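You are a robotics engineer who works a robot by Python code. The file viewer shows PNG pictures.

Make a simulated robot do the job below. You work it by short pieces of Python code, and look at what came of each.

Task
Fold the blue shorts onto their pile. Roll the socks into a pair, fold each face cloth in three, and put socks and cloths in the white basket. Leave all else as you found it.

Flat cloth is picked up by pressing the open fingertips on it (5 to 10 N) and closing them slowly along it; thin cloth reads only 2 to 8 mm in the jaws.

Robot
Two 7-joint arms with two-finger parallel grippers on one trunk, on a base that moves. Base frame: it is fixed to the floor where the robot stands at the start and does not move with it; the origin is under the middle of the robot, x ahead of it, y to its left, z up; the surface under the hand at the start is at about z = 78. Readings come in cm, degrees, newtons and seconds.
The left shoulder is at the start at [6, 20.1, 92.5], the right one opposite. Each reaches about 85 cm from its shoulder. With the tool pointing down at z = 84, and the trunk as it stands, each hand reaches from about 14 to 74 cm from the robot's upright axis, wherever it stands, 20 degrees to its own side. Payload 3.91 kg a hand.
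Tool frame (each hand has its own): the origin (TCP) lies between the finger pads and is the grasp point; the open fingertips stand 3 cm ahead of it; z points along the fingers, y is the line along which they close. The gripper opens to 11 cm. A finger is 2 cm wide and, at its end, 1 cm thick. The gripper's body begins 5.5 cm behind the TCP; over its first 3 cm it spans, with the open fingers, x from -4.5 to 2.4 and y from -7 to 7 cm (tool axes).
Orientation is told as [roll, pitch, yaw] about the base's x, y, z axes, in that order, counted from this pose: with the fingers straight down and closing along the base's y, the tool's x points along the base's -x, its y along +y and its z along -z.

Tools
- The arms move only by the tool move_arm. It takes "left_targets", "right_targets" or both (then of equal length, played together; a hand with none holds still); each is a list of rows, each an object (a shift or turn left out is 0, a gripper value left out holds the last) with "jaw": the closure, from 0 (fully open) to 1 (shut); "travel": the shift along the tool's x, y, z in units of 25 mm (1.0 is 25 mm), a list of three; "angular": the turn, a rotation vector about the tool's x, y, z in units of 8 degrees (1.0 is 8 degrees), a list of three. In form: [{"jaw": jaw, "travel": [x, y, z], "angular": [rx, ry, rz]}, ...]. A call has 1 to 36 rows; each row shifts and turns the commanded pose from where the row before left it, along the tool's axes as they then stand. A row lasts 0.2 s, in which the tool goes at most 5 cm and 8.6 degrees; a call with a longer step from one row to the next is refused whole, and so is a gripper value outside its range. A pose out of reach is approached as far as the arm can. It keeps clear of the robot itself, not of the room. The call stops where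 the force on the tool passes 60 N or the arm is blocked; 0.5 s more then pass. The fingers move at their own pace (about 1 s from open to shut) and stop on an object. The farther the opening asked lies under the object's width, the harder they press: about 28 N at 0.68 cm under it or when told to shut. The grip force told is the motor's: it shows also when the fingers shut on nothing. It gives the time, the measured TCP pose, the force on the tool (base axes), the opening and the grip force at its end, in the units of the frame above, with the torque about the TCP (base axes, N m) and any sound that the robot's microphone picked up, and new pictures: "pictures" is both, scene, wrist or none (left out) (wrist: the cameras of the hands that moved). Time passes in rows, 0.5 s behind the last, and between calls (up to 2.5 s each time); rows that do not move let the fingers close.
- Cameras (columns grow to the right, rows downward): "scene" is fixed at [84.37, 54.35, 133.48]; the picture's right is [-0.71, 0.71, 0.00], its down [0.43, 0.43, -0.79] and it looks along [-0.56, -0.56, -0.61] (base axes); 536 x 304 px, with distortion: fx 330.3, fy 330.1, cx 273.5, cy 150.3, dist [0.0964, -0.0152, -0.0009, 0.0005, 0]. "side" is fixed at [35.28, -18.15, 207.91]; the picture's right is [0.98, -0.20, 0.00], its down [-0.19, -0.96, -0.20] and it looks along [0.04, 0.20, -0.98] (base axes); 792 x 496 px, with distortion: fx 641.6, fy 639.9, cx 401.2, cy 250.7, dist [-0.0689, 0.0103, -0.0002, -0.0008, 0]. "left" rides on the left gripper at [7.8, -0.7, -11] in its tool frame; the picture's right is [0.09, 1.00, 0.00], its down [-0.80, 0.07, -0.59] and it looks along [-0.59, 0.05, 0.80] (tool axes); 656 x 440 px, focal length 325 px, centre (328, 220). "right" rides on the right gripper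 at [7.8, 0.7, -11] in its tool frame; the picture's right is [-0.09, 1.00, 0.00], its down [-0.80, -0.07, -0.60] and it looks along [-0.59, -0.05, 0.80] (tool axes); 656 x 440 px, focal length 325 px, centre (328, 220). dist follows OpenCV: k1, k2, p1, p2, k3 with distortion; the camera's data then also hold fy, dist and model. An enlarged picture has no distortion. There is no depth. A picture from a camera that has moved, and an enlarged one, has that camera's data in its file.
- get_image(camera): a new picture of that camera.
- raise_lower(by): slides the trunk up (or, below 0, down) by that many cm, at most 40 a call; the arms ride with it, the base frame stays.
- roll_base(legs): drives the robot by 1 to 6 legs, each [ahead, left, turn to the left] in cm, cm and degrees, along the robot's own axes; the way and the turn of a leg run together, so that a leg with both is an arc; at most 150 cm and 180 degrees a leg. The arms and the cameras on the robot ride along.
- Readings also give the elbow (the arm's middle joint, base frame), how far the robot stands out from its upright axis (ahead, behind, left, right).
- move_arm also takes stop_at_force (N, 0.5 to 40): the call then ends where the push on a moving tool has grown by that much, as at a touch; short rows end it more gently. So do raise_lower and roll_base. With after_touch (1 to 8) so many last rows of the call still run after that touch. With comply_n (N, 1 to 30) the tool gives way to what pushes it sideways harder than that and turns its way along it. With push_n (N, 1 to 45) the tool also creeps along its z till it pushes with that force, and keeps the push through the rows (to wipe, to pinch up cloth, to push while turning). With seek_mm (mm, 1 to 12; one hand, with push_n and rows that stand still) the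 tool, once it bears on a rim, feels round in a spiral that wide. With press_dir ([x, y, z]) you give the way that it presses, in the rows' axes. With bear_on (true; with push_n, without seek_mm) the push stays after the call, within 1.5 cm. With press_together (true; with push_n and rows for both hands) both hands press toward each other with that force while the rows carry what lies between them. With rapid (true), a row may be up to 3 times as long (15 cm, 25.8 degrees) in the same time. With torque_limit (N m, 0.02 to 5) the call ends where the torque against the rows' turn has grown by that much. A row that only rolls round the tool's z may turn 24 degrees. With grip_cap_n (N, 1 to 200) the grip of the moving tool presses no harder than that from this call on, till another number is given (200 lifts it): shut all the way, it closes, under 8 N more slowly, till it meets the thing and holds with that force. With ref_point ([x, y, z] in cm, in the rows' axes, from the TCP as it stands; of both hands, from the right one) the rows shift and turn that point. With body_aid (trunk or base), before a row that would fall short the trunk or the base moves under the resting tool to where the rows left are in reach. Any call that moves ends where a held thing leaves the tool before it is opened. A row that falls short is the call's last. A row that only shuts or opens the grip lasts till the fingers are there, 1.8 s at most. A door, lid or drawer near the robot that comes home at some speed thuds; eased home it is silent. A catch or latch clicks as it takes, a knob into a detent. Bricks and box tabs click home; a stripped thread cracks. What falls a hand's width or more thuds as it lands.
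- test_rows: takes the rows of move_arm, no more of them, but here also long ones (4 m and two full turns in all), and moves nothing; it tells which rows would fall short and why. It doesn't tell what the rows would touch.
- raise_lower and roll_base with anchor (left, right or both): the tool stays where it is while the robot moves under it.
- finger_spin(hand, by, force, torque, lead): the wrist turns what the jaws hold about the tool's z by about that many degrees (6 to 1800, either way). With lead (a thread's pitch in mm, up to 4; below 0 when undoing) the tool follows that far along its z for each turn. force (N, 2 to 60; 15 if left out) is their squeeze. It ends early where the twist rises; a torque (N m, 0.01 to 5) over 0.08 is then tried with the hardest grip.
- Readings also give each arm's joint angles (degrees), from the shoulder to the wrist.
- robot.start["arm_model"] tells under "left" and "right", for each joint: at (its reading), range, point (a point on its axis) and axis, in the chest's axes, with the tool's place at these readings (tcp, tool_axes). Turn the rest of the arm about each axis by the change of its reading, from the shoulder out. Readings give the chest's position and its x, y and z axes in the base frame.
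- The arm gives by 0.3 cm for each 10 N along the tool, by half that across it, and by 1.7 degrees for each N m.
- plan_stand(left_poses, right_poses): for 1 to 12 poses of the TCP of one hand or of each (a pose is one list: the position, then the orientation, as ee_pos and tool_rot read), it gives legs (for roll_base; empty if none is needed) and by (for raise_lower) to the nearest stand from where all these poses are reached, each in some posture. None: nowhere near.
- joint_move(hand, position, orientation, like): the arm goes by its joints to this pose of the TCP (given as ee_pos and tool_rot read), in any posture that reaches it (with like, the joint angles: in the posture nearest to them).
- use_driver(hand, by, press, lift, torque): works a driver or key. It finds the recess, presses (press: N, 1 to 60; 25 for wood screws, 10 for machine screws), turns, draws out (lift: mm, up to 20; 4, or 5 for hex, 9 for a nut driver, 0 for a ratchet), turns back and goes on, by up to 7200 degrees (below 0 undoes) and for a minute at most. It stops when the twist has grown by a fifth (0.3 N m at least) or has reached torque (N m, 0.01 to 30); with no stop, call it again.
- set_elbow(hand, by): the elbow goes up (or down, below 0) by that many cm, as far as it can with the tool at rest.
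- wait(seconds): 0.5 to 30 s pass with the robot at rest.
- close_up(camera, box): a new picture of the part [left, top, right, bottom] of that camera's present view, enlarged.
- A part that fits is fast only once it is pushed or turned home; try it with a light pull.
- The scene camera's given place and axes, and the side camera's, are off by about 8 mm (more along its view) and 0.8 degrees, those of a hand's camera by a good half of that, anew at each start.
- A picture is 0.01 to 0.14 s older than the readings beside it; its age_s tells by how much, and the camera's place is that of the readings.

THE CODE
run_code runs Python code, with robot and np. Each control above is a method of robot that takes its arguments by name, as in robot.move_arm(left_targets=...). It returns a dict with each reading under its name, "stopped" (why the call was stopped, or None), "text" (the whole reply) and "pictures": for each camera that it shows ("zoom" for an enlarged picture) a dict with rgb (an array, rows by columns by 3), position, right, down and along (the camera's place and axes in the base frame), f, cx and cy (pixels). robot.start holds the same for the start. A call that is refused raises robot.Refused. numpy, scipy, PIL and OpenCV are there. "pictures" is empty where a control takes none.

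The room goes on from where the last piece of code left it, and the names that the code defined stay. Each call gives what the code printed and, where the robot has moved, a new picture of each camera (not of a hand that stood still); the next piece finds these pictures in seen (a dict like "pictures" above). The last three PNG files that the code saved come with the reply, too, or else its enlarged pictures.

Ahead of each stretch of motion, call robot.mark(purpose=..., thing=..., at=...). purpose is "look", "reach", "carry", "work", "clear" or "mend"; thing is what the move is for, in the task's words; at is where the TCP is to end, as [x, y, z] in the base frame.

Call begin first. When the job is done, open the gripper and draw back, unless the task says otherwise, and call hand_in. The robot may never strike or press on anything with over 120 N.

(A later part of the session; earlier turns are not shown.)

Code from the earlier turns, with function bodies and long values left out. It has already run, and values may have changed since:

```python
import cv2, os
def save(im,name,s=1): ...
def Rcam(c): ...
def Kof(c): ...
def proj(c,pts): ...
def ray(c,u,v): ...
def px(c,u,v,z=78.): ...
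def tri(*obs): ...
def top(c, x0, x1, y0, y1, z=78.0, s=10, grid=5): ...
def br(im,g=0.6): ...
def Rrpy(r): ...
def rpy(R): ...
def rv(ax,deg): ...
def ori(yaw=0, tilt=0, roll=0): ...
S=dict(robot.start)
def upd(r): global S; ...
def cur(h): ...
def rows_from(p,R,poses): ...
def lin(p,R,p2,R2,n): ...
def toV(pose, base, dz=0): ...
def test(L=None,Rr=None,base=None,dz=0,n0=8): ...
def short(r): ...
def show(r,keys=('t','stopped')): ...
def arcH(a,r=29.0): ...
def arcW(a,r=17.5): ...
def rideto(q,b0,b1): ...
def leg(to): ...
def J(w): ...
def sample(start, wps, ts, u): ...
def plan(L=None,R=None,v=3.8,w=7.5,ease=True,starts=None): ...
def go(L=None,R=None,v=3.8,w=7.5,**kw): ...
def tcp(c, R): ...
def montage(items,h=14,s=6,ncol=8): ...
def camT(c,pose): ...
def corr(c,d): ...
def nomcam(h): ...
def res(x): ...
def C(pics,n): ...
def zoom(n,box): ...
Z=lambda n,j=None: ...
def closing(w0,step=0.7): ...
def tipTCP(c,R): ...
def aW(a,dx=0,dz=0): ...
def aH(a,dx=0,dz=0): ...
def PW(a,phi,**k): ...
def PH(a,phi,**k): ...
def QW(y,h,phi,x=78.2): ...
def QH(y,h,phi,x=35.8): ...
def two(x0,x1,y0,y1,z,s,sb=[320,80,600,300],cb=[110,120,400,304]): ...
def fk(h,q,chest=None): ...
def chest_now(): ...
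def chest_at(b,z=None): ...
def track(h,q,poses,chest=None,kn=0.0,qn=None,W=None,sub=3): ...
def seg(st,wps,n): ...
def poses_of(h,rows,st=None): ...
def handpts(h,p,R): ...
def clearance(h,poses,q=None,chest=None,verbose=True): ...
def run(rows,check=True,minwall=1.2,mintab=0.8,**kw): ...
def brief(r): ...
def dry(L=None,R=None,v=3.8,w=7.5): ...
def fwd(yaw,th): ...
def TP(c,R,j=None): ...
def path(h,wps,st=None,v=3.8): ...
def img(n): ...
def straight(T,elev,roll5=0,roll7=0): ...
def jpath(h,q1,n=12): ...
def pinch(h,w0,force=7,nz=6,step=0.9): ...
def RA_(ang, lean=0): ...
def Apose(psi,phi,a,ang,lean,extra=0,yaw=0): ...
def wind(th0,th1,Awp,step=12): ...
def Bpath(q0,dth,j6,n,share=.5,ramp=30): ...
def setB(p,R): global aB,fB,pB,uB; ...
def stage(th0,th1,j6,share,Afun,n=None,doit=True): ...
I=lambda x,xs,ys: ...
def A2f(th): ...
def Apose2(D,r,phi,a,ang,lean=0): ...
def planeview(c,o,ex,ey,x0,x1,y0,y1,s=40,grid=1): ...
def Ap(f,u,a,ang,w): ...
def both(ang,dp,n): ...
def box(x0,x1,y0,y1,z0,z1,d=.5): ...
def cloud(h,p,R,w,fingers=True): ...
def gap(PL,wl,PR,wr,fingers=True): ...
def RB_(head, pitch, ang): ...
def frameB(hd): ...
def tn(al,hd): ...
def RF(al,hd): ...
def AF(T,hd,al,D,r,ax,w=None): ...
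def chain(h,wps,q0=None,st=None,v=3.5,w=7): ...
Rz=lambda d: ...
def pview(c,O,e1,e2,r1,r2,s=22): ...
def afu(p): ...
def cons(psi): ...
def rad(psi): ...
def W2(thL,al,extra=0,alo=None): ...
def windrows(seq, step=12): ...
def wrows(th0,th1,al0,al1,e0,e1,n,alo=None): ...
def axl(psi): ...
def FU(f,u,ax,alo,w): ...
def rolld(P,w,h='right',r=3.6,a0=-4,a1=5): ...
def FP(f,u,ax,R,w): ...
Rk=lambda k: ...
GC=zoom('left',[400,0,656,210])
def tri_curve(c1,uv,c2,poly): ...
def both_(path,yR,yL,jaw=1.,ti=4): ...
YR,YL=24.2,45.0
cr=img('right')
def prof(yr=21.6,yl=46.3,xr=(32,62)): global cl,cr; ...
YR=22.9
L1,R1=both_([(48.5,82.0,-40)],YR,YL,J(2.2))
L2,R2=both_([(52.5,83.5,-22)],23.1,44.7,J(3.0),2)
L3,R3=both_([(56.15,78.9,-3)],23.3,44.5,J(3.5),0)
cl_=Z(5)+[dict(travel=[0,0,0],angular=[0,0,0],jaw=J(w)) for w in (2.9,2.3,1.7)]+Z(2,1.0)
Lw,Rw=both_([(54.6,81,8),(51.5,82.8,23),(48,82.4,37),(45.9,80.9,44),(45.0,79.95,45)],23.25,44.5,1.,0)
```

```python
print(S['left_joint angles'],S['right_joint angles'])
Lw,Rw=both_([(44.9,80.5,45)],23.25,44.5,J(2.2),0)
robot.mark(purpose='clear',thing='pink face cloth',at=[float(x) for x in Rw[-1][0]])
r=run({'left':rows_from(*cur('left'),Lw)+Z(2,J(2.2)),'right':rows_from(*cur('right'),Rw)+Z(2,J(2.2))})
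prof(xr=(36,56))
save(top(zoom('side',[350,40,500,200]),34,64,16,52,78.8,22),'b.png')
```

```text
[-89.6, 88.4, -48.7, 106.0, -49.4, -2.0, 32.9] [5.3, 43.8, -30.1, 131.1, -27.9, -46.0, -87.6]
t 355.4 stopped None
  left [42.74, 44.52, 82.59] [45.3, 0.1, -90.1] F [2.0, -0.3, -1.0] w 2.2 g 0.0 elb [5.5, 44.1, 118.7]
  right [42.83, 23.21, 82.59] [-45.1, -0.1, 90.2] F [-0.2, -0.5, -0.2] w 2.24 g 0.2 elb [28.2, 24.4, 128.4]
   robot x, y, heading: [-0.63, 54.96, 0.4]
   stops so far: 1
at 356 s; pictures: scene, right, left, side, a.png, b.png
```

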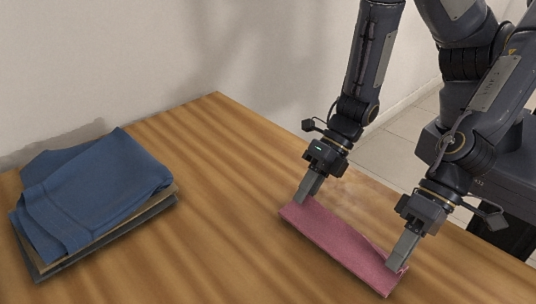

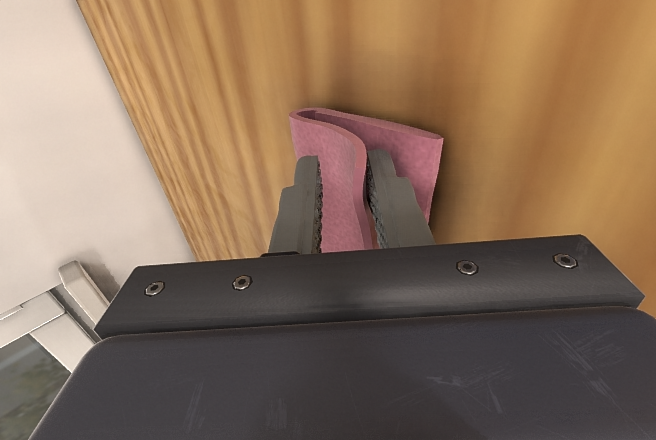

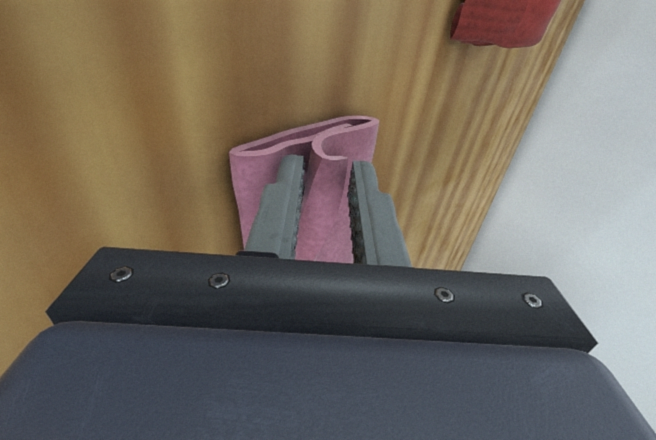

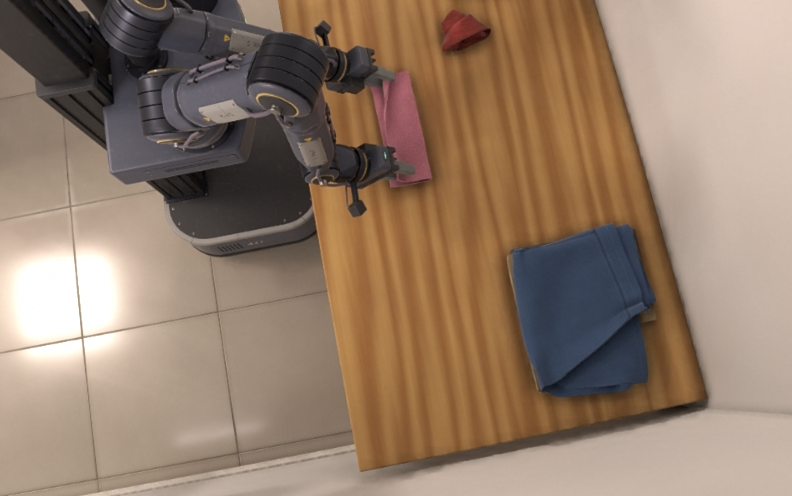

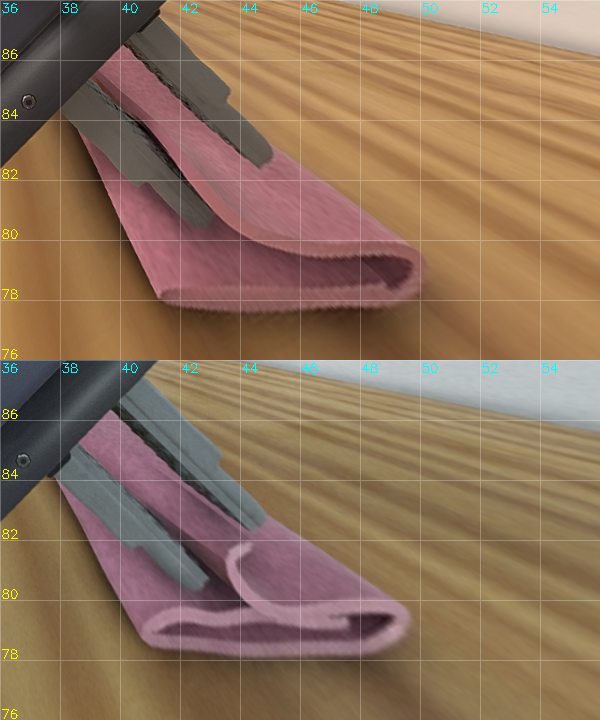

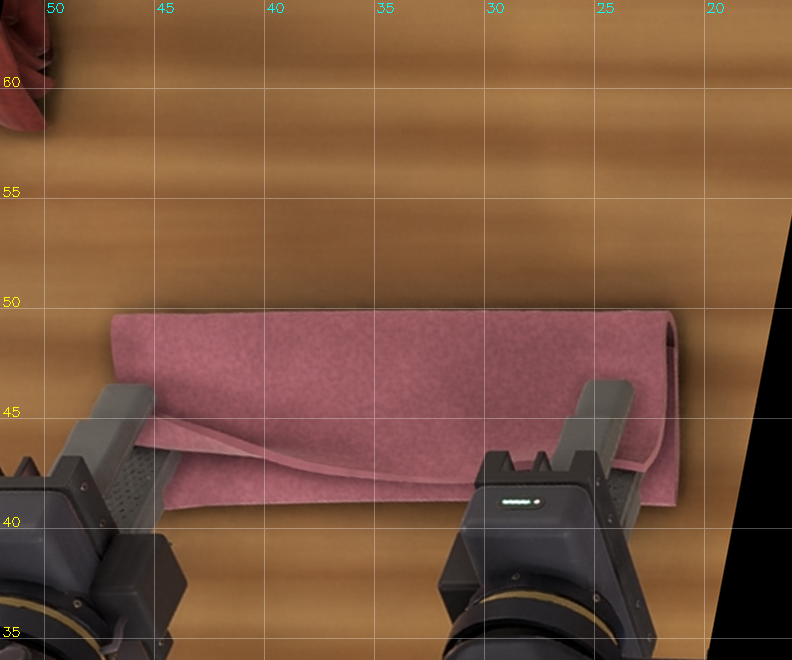

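```python
L1,R1=both_([(41.6,81.2,40),(40,85,28)],23.25,44.5,J(2.8),0)
Lw=L1+[TP([38,62,92],rv([0,1,0],-12)@ori(-55,0),J(4)),TP([33,88,95],ori(-10,2),J(5))]
Rw=R1+[TP([42,25,90],fwd(90,12),J(4)),TP([45,29,92],ori(90,20),J(5))]
rows=plan(Lw,Rw,3.6,7.5)
for h in('left','right'):
    o=track(h,S[h+'_joint angles'],poses_of(h,rows[h]))
    for q in o[::3]+[o[-1]]: print(h,np.round(q[0]),np.round(q[1]))
dry(Lw,Rw,3.6)
```

```text
left [-89.  82. -45. 109. -51.   1.  31.] [  6.  45. 121.]
left [-63.  53. -16. 108. -46.  28.   7.] [ 18.  59. 133.]
left [-50.  35. -14. 118. -36.  33.   2.] [ 18.  70. 137.]
left [-38.  21. -17. 124. -28.  38.  -4.] [ 15.  79. 138.]
left [-29.  10. -24. 125. -25.  44.  -8.] [ 11.  84. 138.]
left [-18.   4. -33. 121. -22.  50. -14.] [  8.  86. 137.]
left [-16.   3. -34. 120. -21.  51. -15.] [  7.  86. 137.]
right [  5.  40. -31. 134. -30. -43. -87.] [ 27.  24. 129.]
right [  2.  19. -23. 131. -37.   0. -79.] [ 16.  23. 135.]
right [  6.  16. -10. 123. -31.  23. -82.] [ 15.  23. 136.]
right [  8.  18.  -5. 114. -21.  36. -88.] [ 16.  22. 135.]
right [ 13.  21.   0. 106. -10.  46. -97.] [ 17.  21. 134.]
right [  16.   26.    3.   99.   -3.   54. -102.] [ 19.  20. 133.]
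right [  17.   26.    4.   98.   -2.   56. -102.] [ 20.  20. 132.]
17 rows every row is in reach
  left wall 73.9 table 4.3 err 0.0 jointroom 27 q [-16.   3. -34. 120. -21.  51. -15.] elb [  7.4  86.  137.3]
  right wall 48.2 table 4.3 err 0.0 jointroom 16 q [  17.   26.    4.   98.   -2.   56. -102.] elb [ 19.8  20.2 132.5]
at 356 s; pictures: scene, side
```

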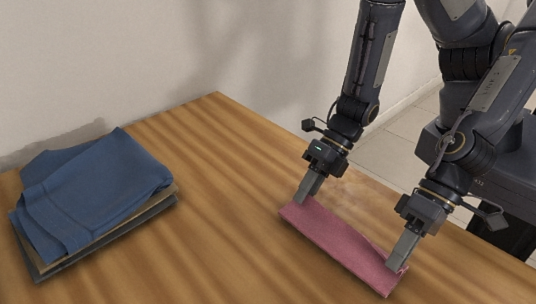

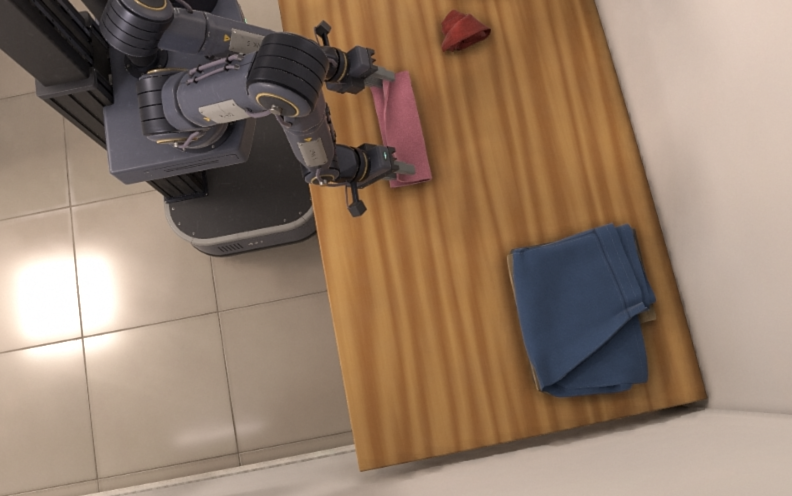

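```python
L1,R1=both_([(41.3,80.9,40),(39.8,83.5,30)],23.25,44.5,J(2.8),0)
robot.mark(purpose='clear',thing='pink face cloth',at=[float(x) for x in R1[-1][0]])
r=go(L1,R1,v=1.8)
prof(xr=(36,56))
save(top(zoom('side',[350,40,500,200]),34,64,16,52,78.8,22),'b.png')
```

```text
t 357.1 stopped None
  left [38.34, 44.51, 86.12] [30.2, -0.1, -90.2] F [1.2, -0.2, -1.1] w 2.8 g 0.0 elb [15.1, 54.6, 130.6]
  right [38.27, 23.32, 86.09] [-30.0, 0.1, 89.7] F [-0.2, -0.7, -0.3] w 2.83 g 0.0 elb [20.3, 24.7, 134.2]
   robot x, y, heading: [-0.63, 54.96, 0.4]
   stops so far: 1
at 357 s; pictures: scene, right, left, side, a.png, b.png
```

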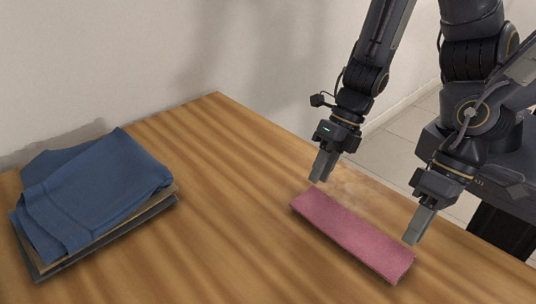

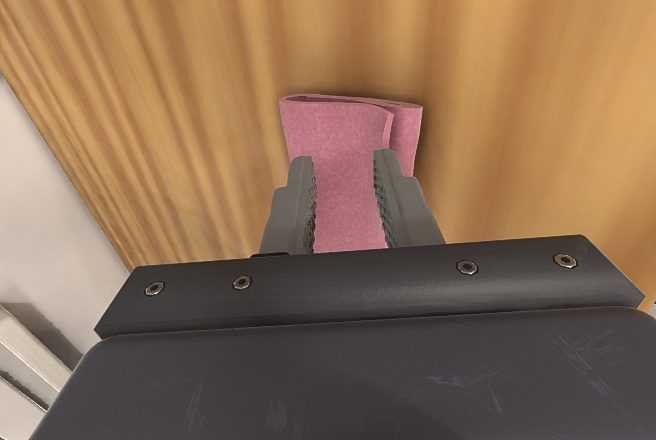

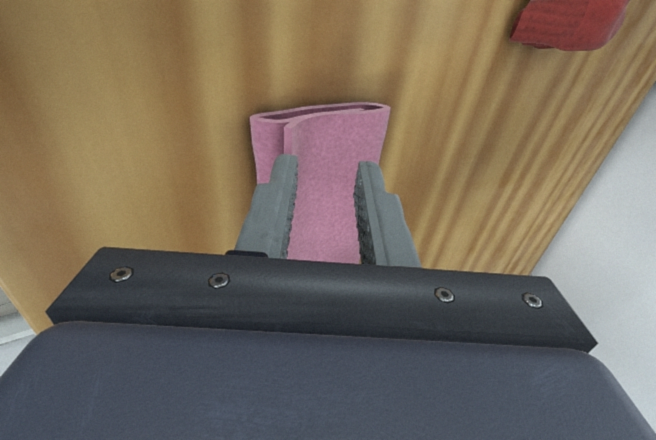

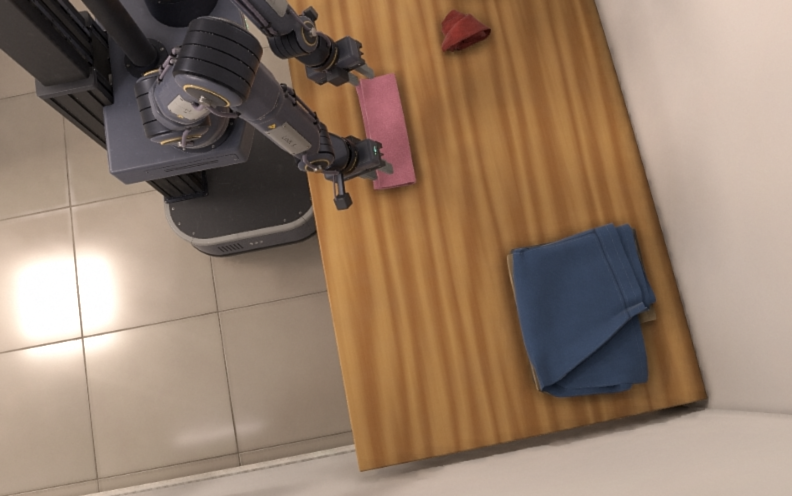

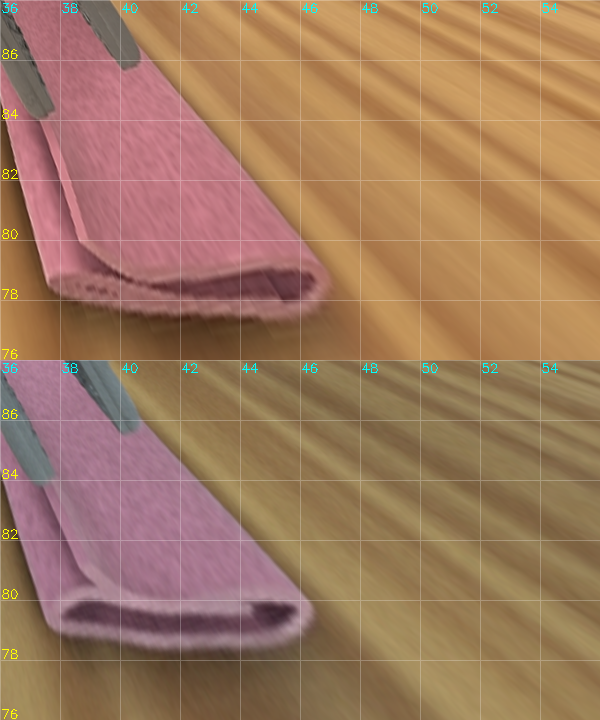

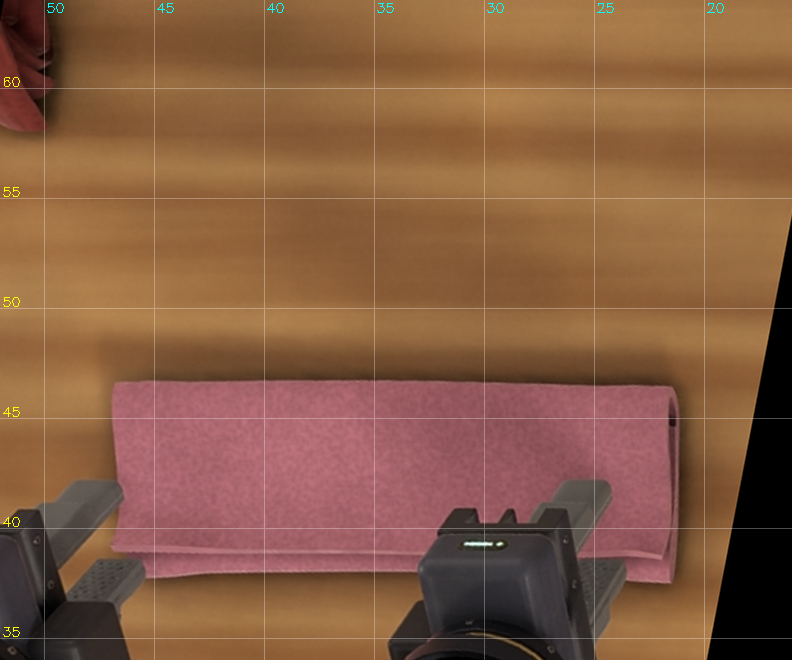

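```python
Lw=[TP([39,60,91],rv([0,1,0],-14)@ori(-58,0),J(4)),TP([34,87,93],ori(-8,2),J(5))]
Rw=[TP([42,25,89],fwd(90,14),J(4)),TP([46,27,93],ori(90,40),J(4.5))]
dry(Lw,Rw,3.8)
robot.mark(purpose='reach',thing='green face cloth',at=[float(x) for x in Lw[-1][0]])
r=go(Lw,Rw,3.8)
cl=img('left'); G1=cl
save(top(cl,24,52,78,106,80,30),'a.png')
```

```text
14 rows every row is in reach
  left wall 75.2 table 10.5 err 0.0 jointroom 27 q [-15.   8. -33. 121. -19.  46. -13.] elb [ 10.1  85.3 137.3]
  right wall 41.3 table 10.3 err 0.0 jointroom 19 q [  31.   32.    7.   88.   15.   69. -121.] elb [ 21.   16.1 129.2]
t 361.1 stopped None
  left [33.76, 86.95, 96.0] [-0.1, -1.8, -7.8] F [-0.1, 0.0, 0.0] w 5.0 g 0.2 elb [9.7, 85.6, 137.4]
  right [45.93, 25.11, 95.35] [-0.1, -39.9, 89.9] F [0.1, -0.1, 0.2] w 4.51 g 0.1 elb [20.7, 16.3, 129.3]
   robot x, y, heading: [-0.63, 54.96, 0.4]
   stops so far: 1
at 361 s; pictures: scene, right, left, side, a.png
```

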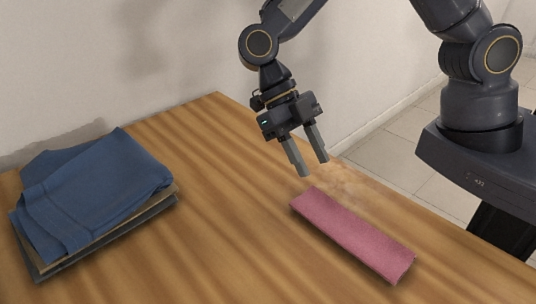

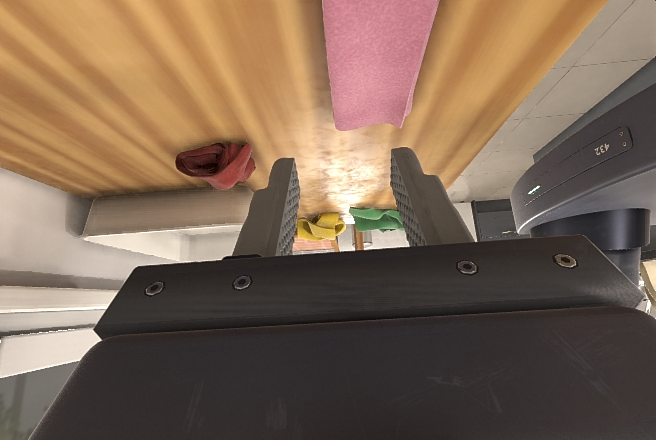

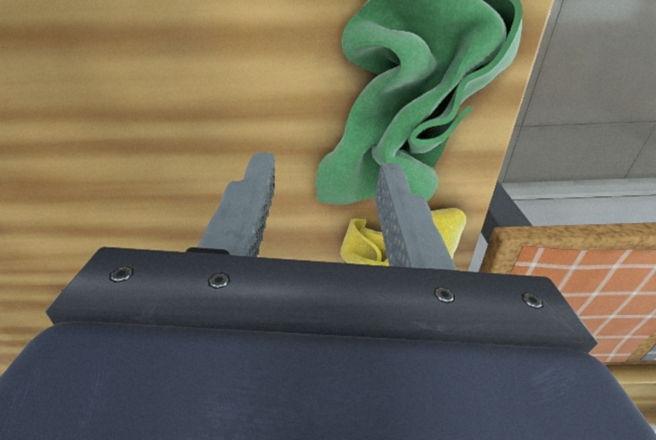

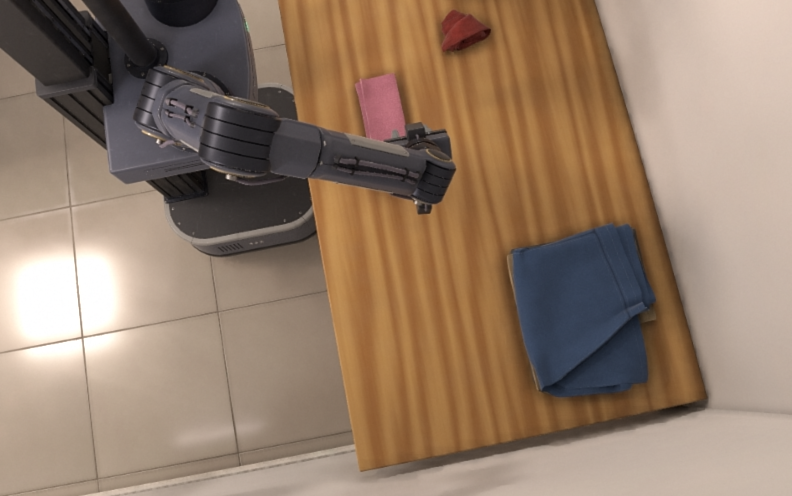

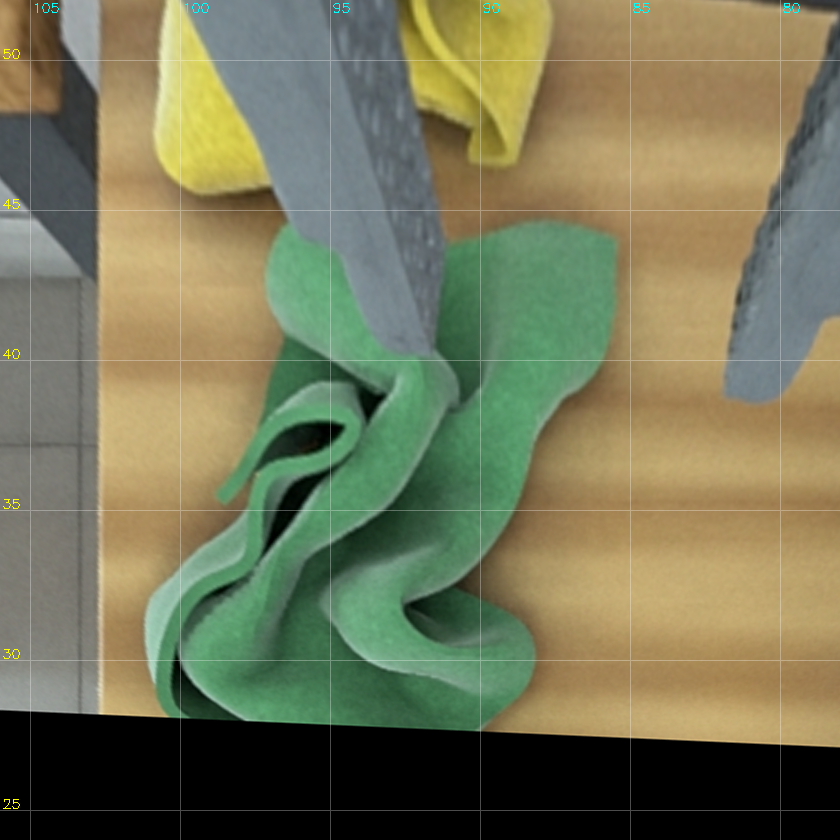

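```python
G2=zoom('left',[380,60,530,180]); save(br(G2,.7),'a.png',1.6)
G3=zoom('right',[335,195,425,245]); save(br(G3,.8),'b.png',1.4)
print('standing corner',tri((GC,820/1.5,345/1.5),(G1,470,107)))
print('lying corner',tri((GC,195/1.5,560/1.5),(G1,317,202)), px(G1,317,202,78.3))
```

```text
standing corner (array([35.14, 98.36, 80.68]), [0.04, 0.04])
lying corner (array([44.44, 85.35, 79.01]), [0.42, 0.42]) [45.44 85.33 78.3 ]
at 361 s; pictures: a.png, b.png
```

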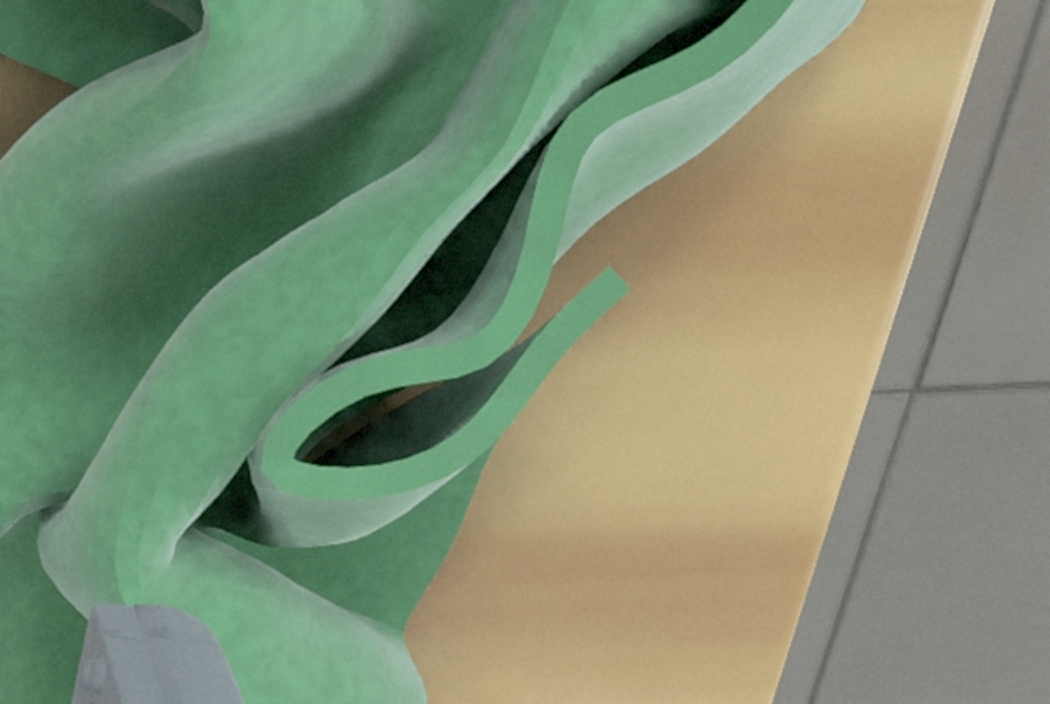

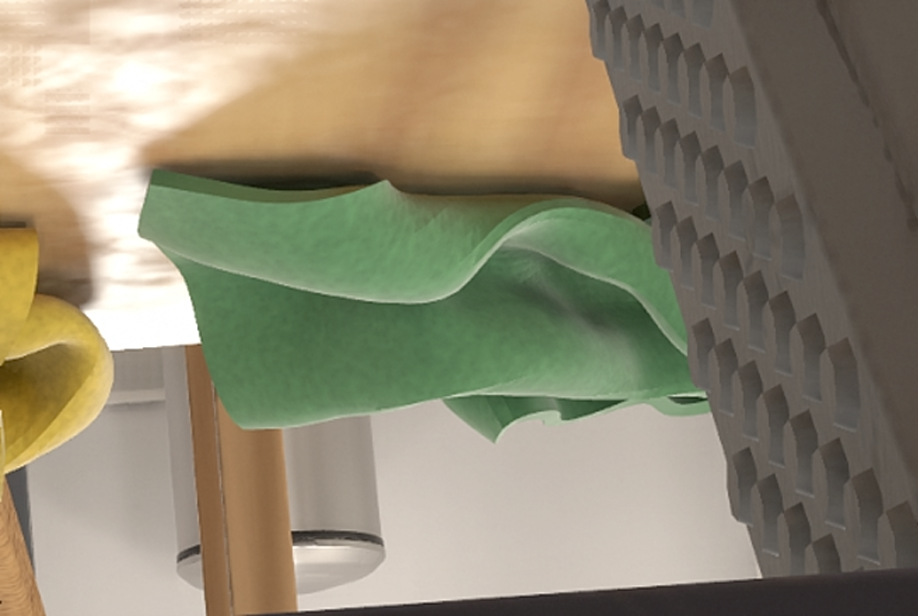

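```python
Og=rv([0,1,0],3)@ori(90,0)
Lw=[TP([39.5,87,87.5],ori(45,0),J(4.6)),TP([43.5,87.1,82],Og,J(4.2))]
dry(L=Lw,v=3.5,w=8)
robot.mark(purpose='reach',thing='green face cloth',at=[43.6,87.1,81.4])
r=go(L=Lw,v=3.5,w=8)
cl=img('left'); G4=zoom('left',[210,60,460,260]); save(br(G4,.7),'b.png',1.4)
save(top(cl,36,52,80,96,78.3,45),'a.png')
```

```text
14 rows every row is in reach
  left wall 99.0 table 12.1 err 0.0 jointroom 31 q [-15.  44. -43. 102.  14.  40.  62.] elb [ 28.4  77.7 130.3]
t 364.4 stopped None
  left [43.65, 87.07, 84.92] [3.0, -0.1, 90.0] F [-0.2, -0.3, 0.1] w 4.41 g 0.1 elb [28.1, 78.0, 130.4]
  right [46.0, 25.08, 95.39] [-0.1, -39.9, 89.9] F [0.2, -0.2, 0.0] w 4.51 g 0.0 elb [20.7, 16.3, 129.4]
   robot x, y, heading: [-0.63, 54.96, 0.4]
   stops so far: 1
at 364 s; pictures: scene, left, side, b.png, a.png
```

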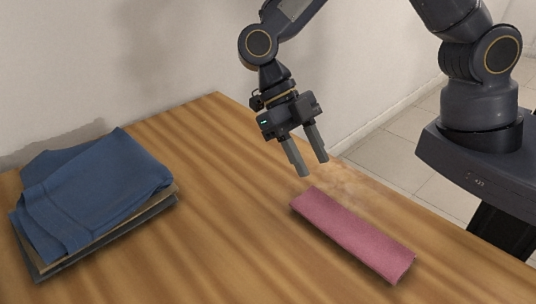

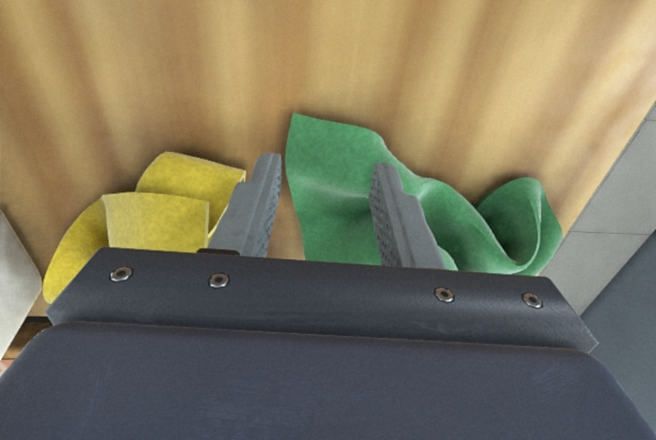

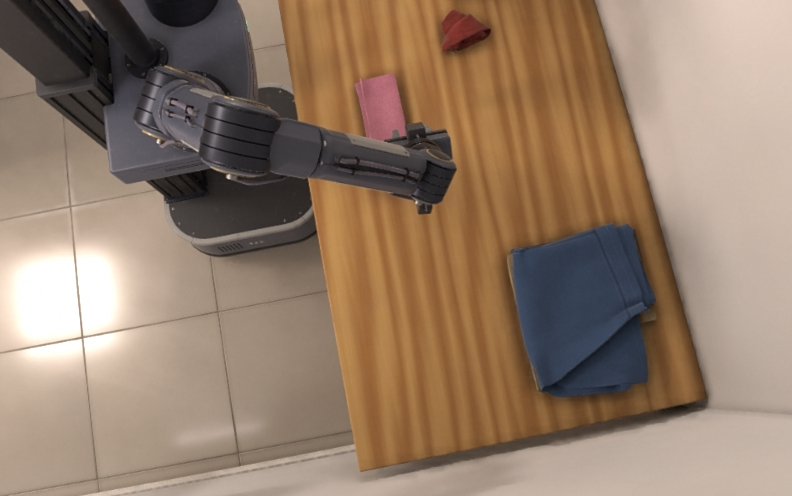

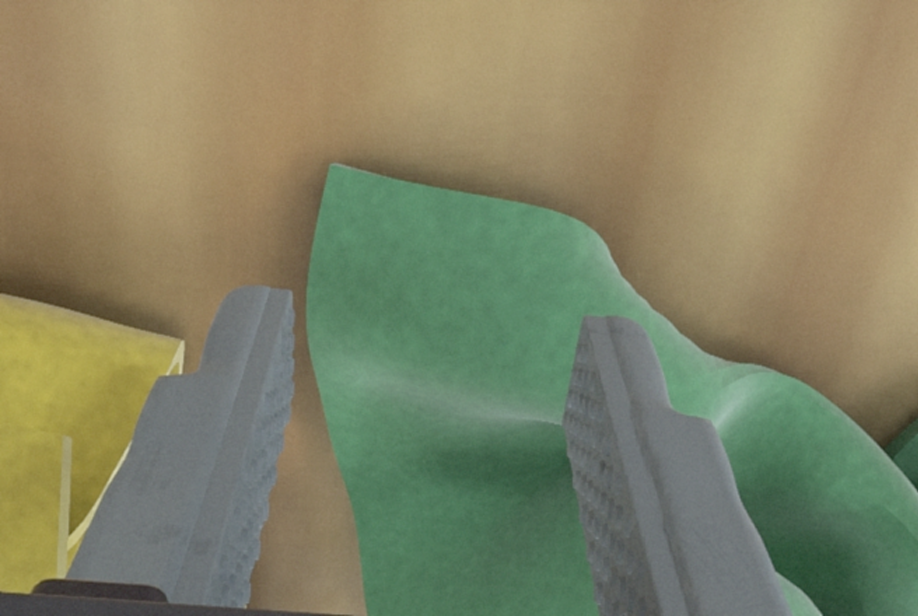

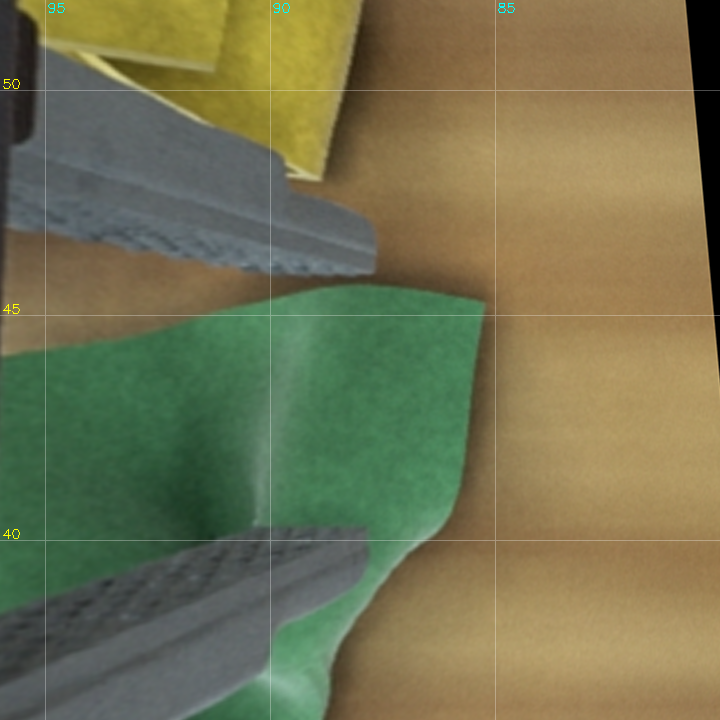

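```python
r=go(L=[TP([43.9,86.7,78.9],Og,J(4.3))],v=1.6)
cl_=Z(4)+[dict(travel=[0,0,0],angular=[0,0,0],jaw=J(w)) for w in (3.6,2.9,2.3,1.7)]+Z(2,1.0)
r=run({'left':cl_},push_n=6)
save(br(zoom('left',[210,60,460,260]),.7),'b.png',1.4)
```

```text
t 365.4 stopped None
  left [44.13, 86.76, 81.94] [3.0, -0.1, 89.9] F [0.0, -0.2, 0.1] w 4.41 g 0.0 elb [30.0, 78.2, 128.5]
  right [46.02, 25.08, 95.38] [-0.1, -39.9, 89.9] F [0.2, 0.0, 0.1] w 4.51 g 0.0 elb [20.7, 16.3, 129.4]
   robot x, y, heading: [-0.62, 54.96, 0.4]
   stops so far: 1
t 373.6 stopped None
  left [44.06, 86.68, 81.31] [3.2, -0.2, 89.9] F [-0.9, -0.5, 6.9] w 0.66 g 4.2 elb [30.5, 78.2, 128.1]
  right [45.99, 25.05, 95.39] [-0.1, -40.0, 89.9] F [0.1, 0.0, 0.0] w 4.51 g 0.1 elb [20.7, 16.3, 129.3]
   robot x, y, heading: [-0.63, 54.96, 0.4]
   stops so far: 1
at 374 s; pictures: scene, left, side, b.png
```

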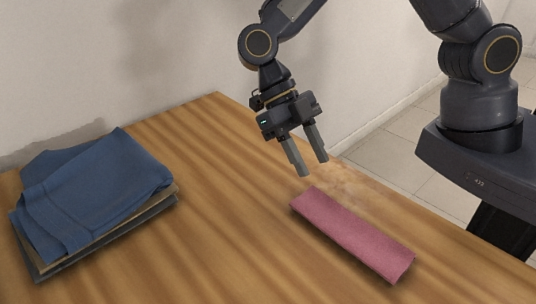

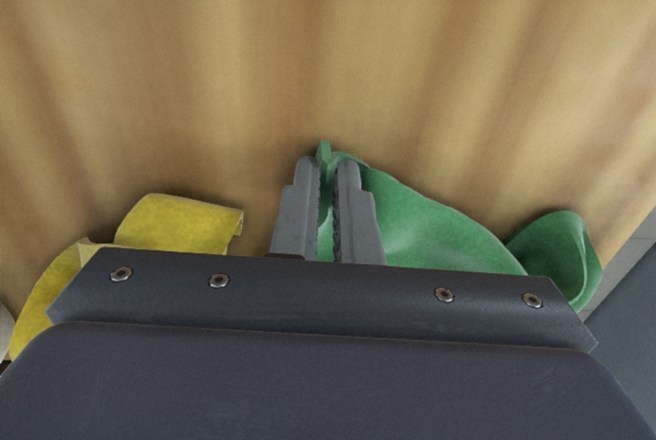

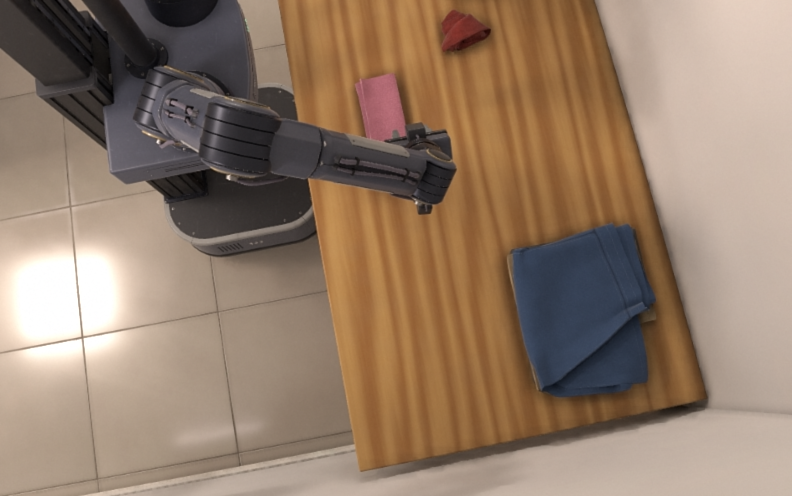

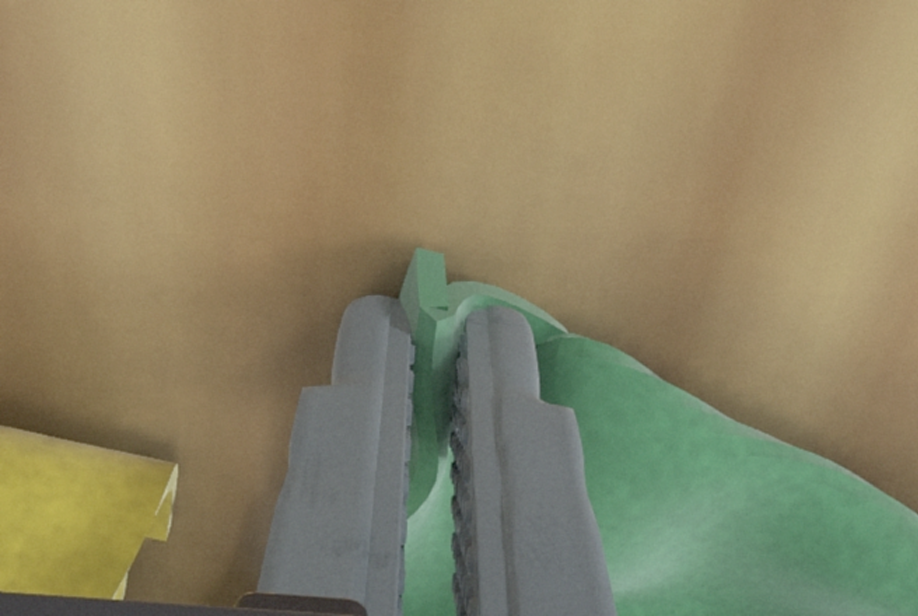

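```python
Lw=[TP([41.5,87,89],ori(62,0),1.),TP([40.5,84,103],ori(12,0),1.),TP([43,69,113.5],ori(-42,4),1.),TP([46,50,117],ori(-90,10),1.)]
dry(L=Lw,v=3.6,w=8)
robot.mark(purpose='work',thing='green face cloth',at=[float(x) for x in Lw[-1][0]])
r=go(L=Lw,v=3.6,w=8)
```

```text
24 rows every row is in reach
  left wall 82.4 table 10.1 err 0.0 jointroom 22 q [-40.  37.  -5.  57.  -5.  93. -54.] elb [ 20.9  72.  135.5]
t 379.0 stopped None
  left [45.9, 50.65, 119.88] [0.3, -10.1, -90.0] F [-0.4, 0.1, -0.3] w 0.63 g 2.8 elb [20.6, 72.5, 135.6]
  right [45.96, 25.06, 95.37] [-0.1, -40.0, 89.9] F [0.3, -0.1, 0.1] w 4.51 g 0.0 elb [20.7, 16.3, 129.4]
   robot x, y, heading: [-0.63, 54.96, 0.4]
   stops so far: 1
at 379 s; pictures: scene, left, side
```

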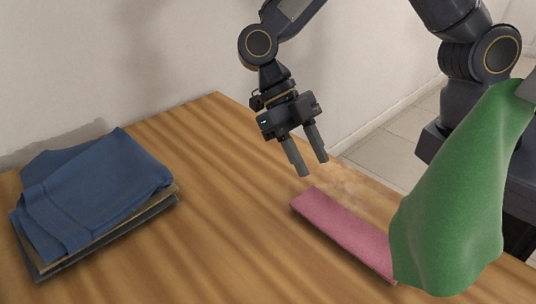

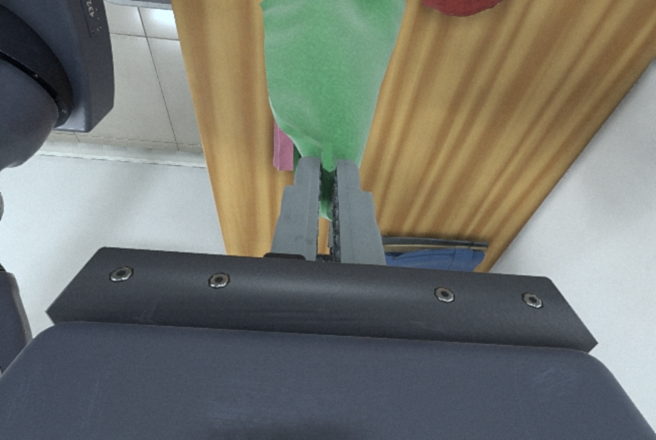

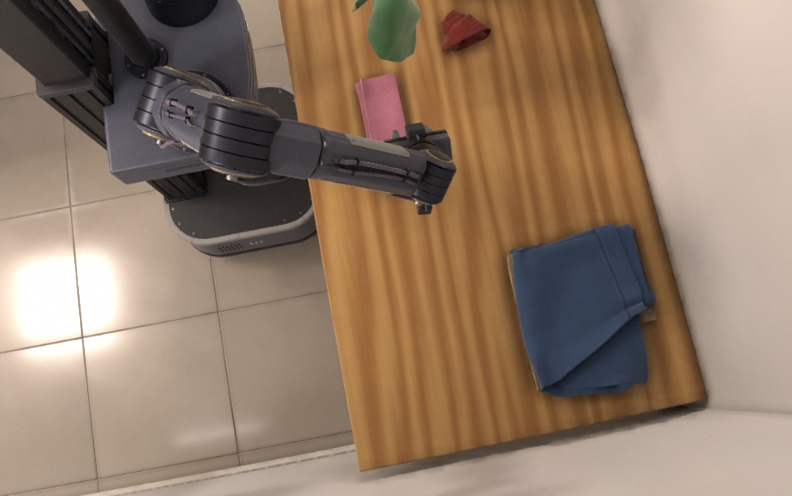

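```python
r=run({'left':Z(1,1.0)})
zs=zoom('scene',[350,60,536,304]); zd=zoom('side',[330,0,440,72]); zl=zoom('left',[220,0,470,230]); zr=zoom('right',[260,150,450,255])
save(br(zs,.8),'a.png',2.0)
save(np.vstack([cv2.resize(br(zd,.7),(792,498)),cv2.resize(zr['rgb'],(792,531))]),'b.png')
save(br(zl,.9),'c.png',1.4)
```

```text
t 383.1 stopped None
  left [45.92, 50.77, 119.94] [0.3, -10.1, -90.0] F [-0.2, 0.2, -0.1] w 0.63 g 3.0 elb [20.5, 72.6, 135.6]
  right [45.97, 25.05, 95.36] [-0.1, -40.0, 89.9] F [0.3, 0.0, 0.0] w 4.51 g 0.0 elb [20.7, 16.3, 129.4]
   robot x, y, heading: [-0.63, 54.96, 0.4]
   stops so far: 1
at 384 s; pictures: scene, side, a.png, b.png, c.png
```

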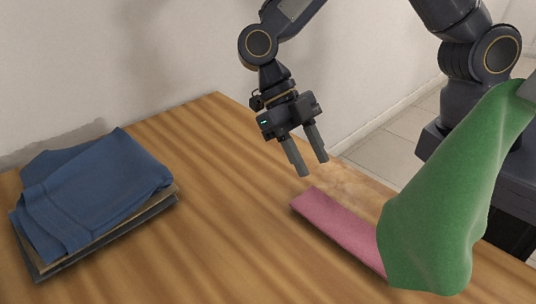

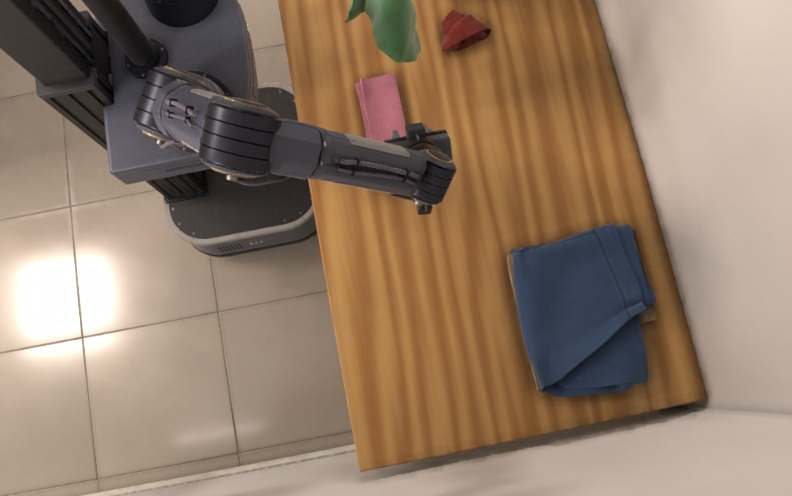

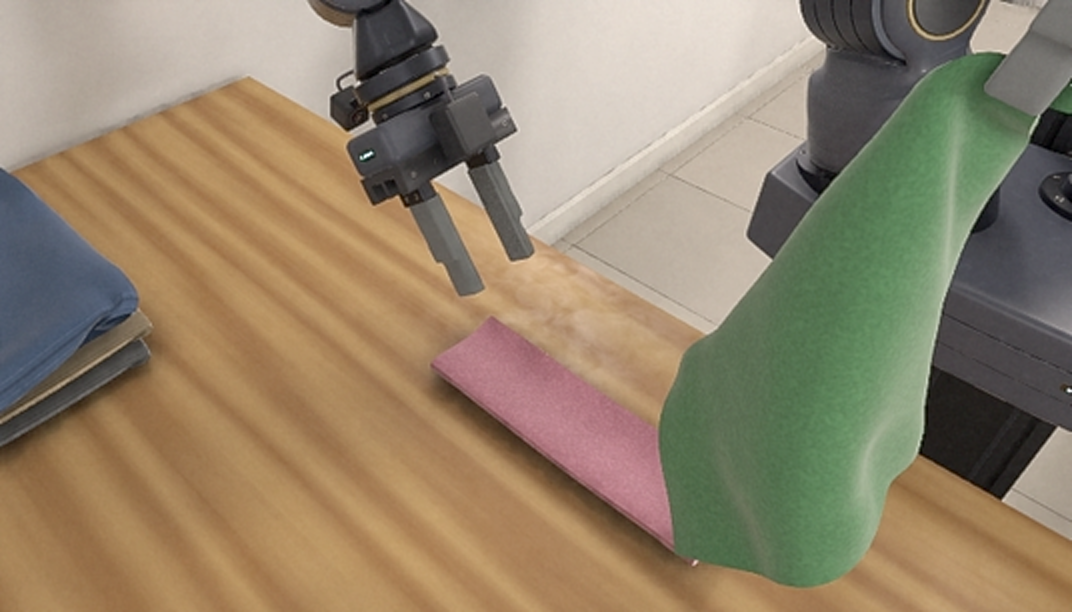

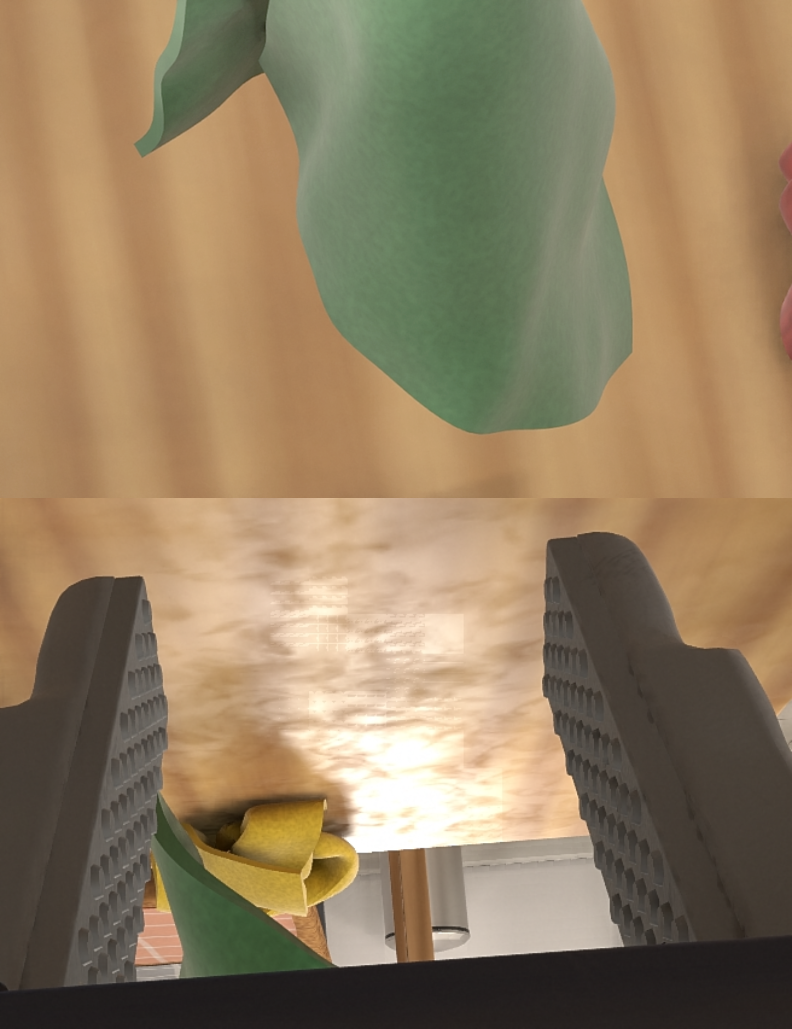

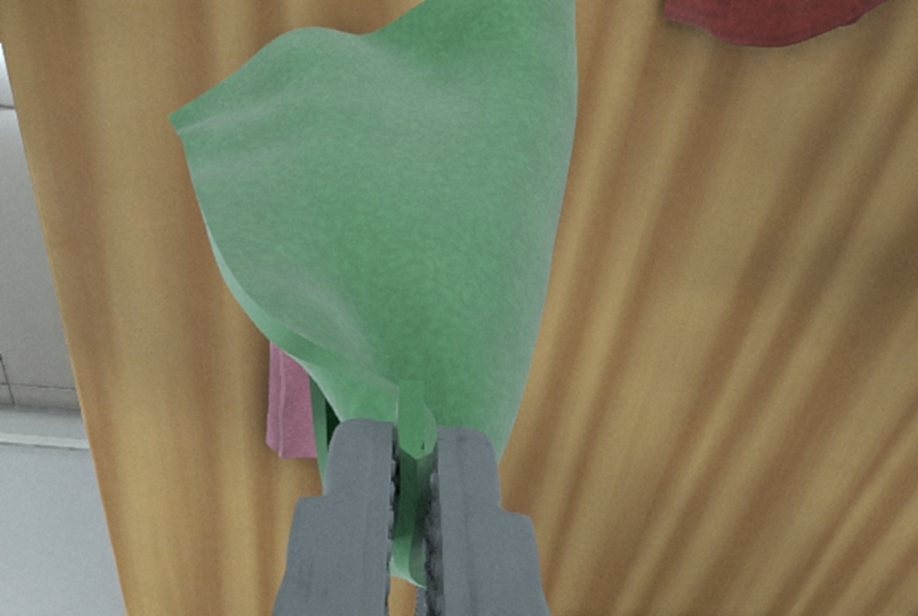

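```python
print(tri((zd,140,150),(zl,173/1.4,120/1.4)))
Lw=[TP([53,48.5,118],ori(-42,10),1.)]
Rw=[TP([45,33,97],ori(88,72),J(4))]
dry(Lw,Rw,v=2.5,w=6)
robot.mark(purpose='reach',thing='green face cloth',at=[float(x) for x in Rw[-1][0]])
r=go(Lw,Rw,v=2.5,w=6)
```

```text
(array([38.03, 49.39, 98.08]), [0.15, 0.15])
9 rows every row is in reach
  left wall 76.7 table 47.0 err 0.0 jointroom 19 q [-43.  48. -15.  37.  -4.  96. -11.] elb [ 24.2  66.5 132.5]
  right wall 39.9 table 13.0 err 0.0 jointroom 36 q [  42.   39.   17.   91.   36.   79. -131.] elb [ 21.2  12.2 125.3]
t 389.9 stopped None
  left [52.56, 48.78, 120.91] [-0.1, -10.1, -42.0] F [0.1, 0.4, -0.5] w 0.63 g 3.1 elb [24.0, 66.8, 132.6]
  right [44.91, 30.14, 97.93] [-0.9, -72.0, 89.0] F [0.6, 0.0, 0.0] w 3.92 g 0.0 elb [21.0, 12.4, 125.4]
   robot x, y, heading: [-0.63, 54.96, 0.4]
   stops so far: 1
at 390 s; pictures: scene, right, left, side
```

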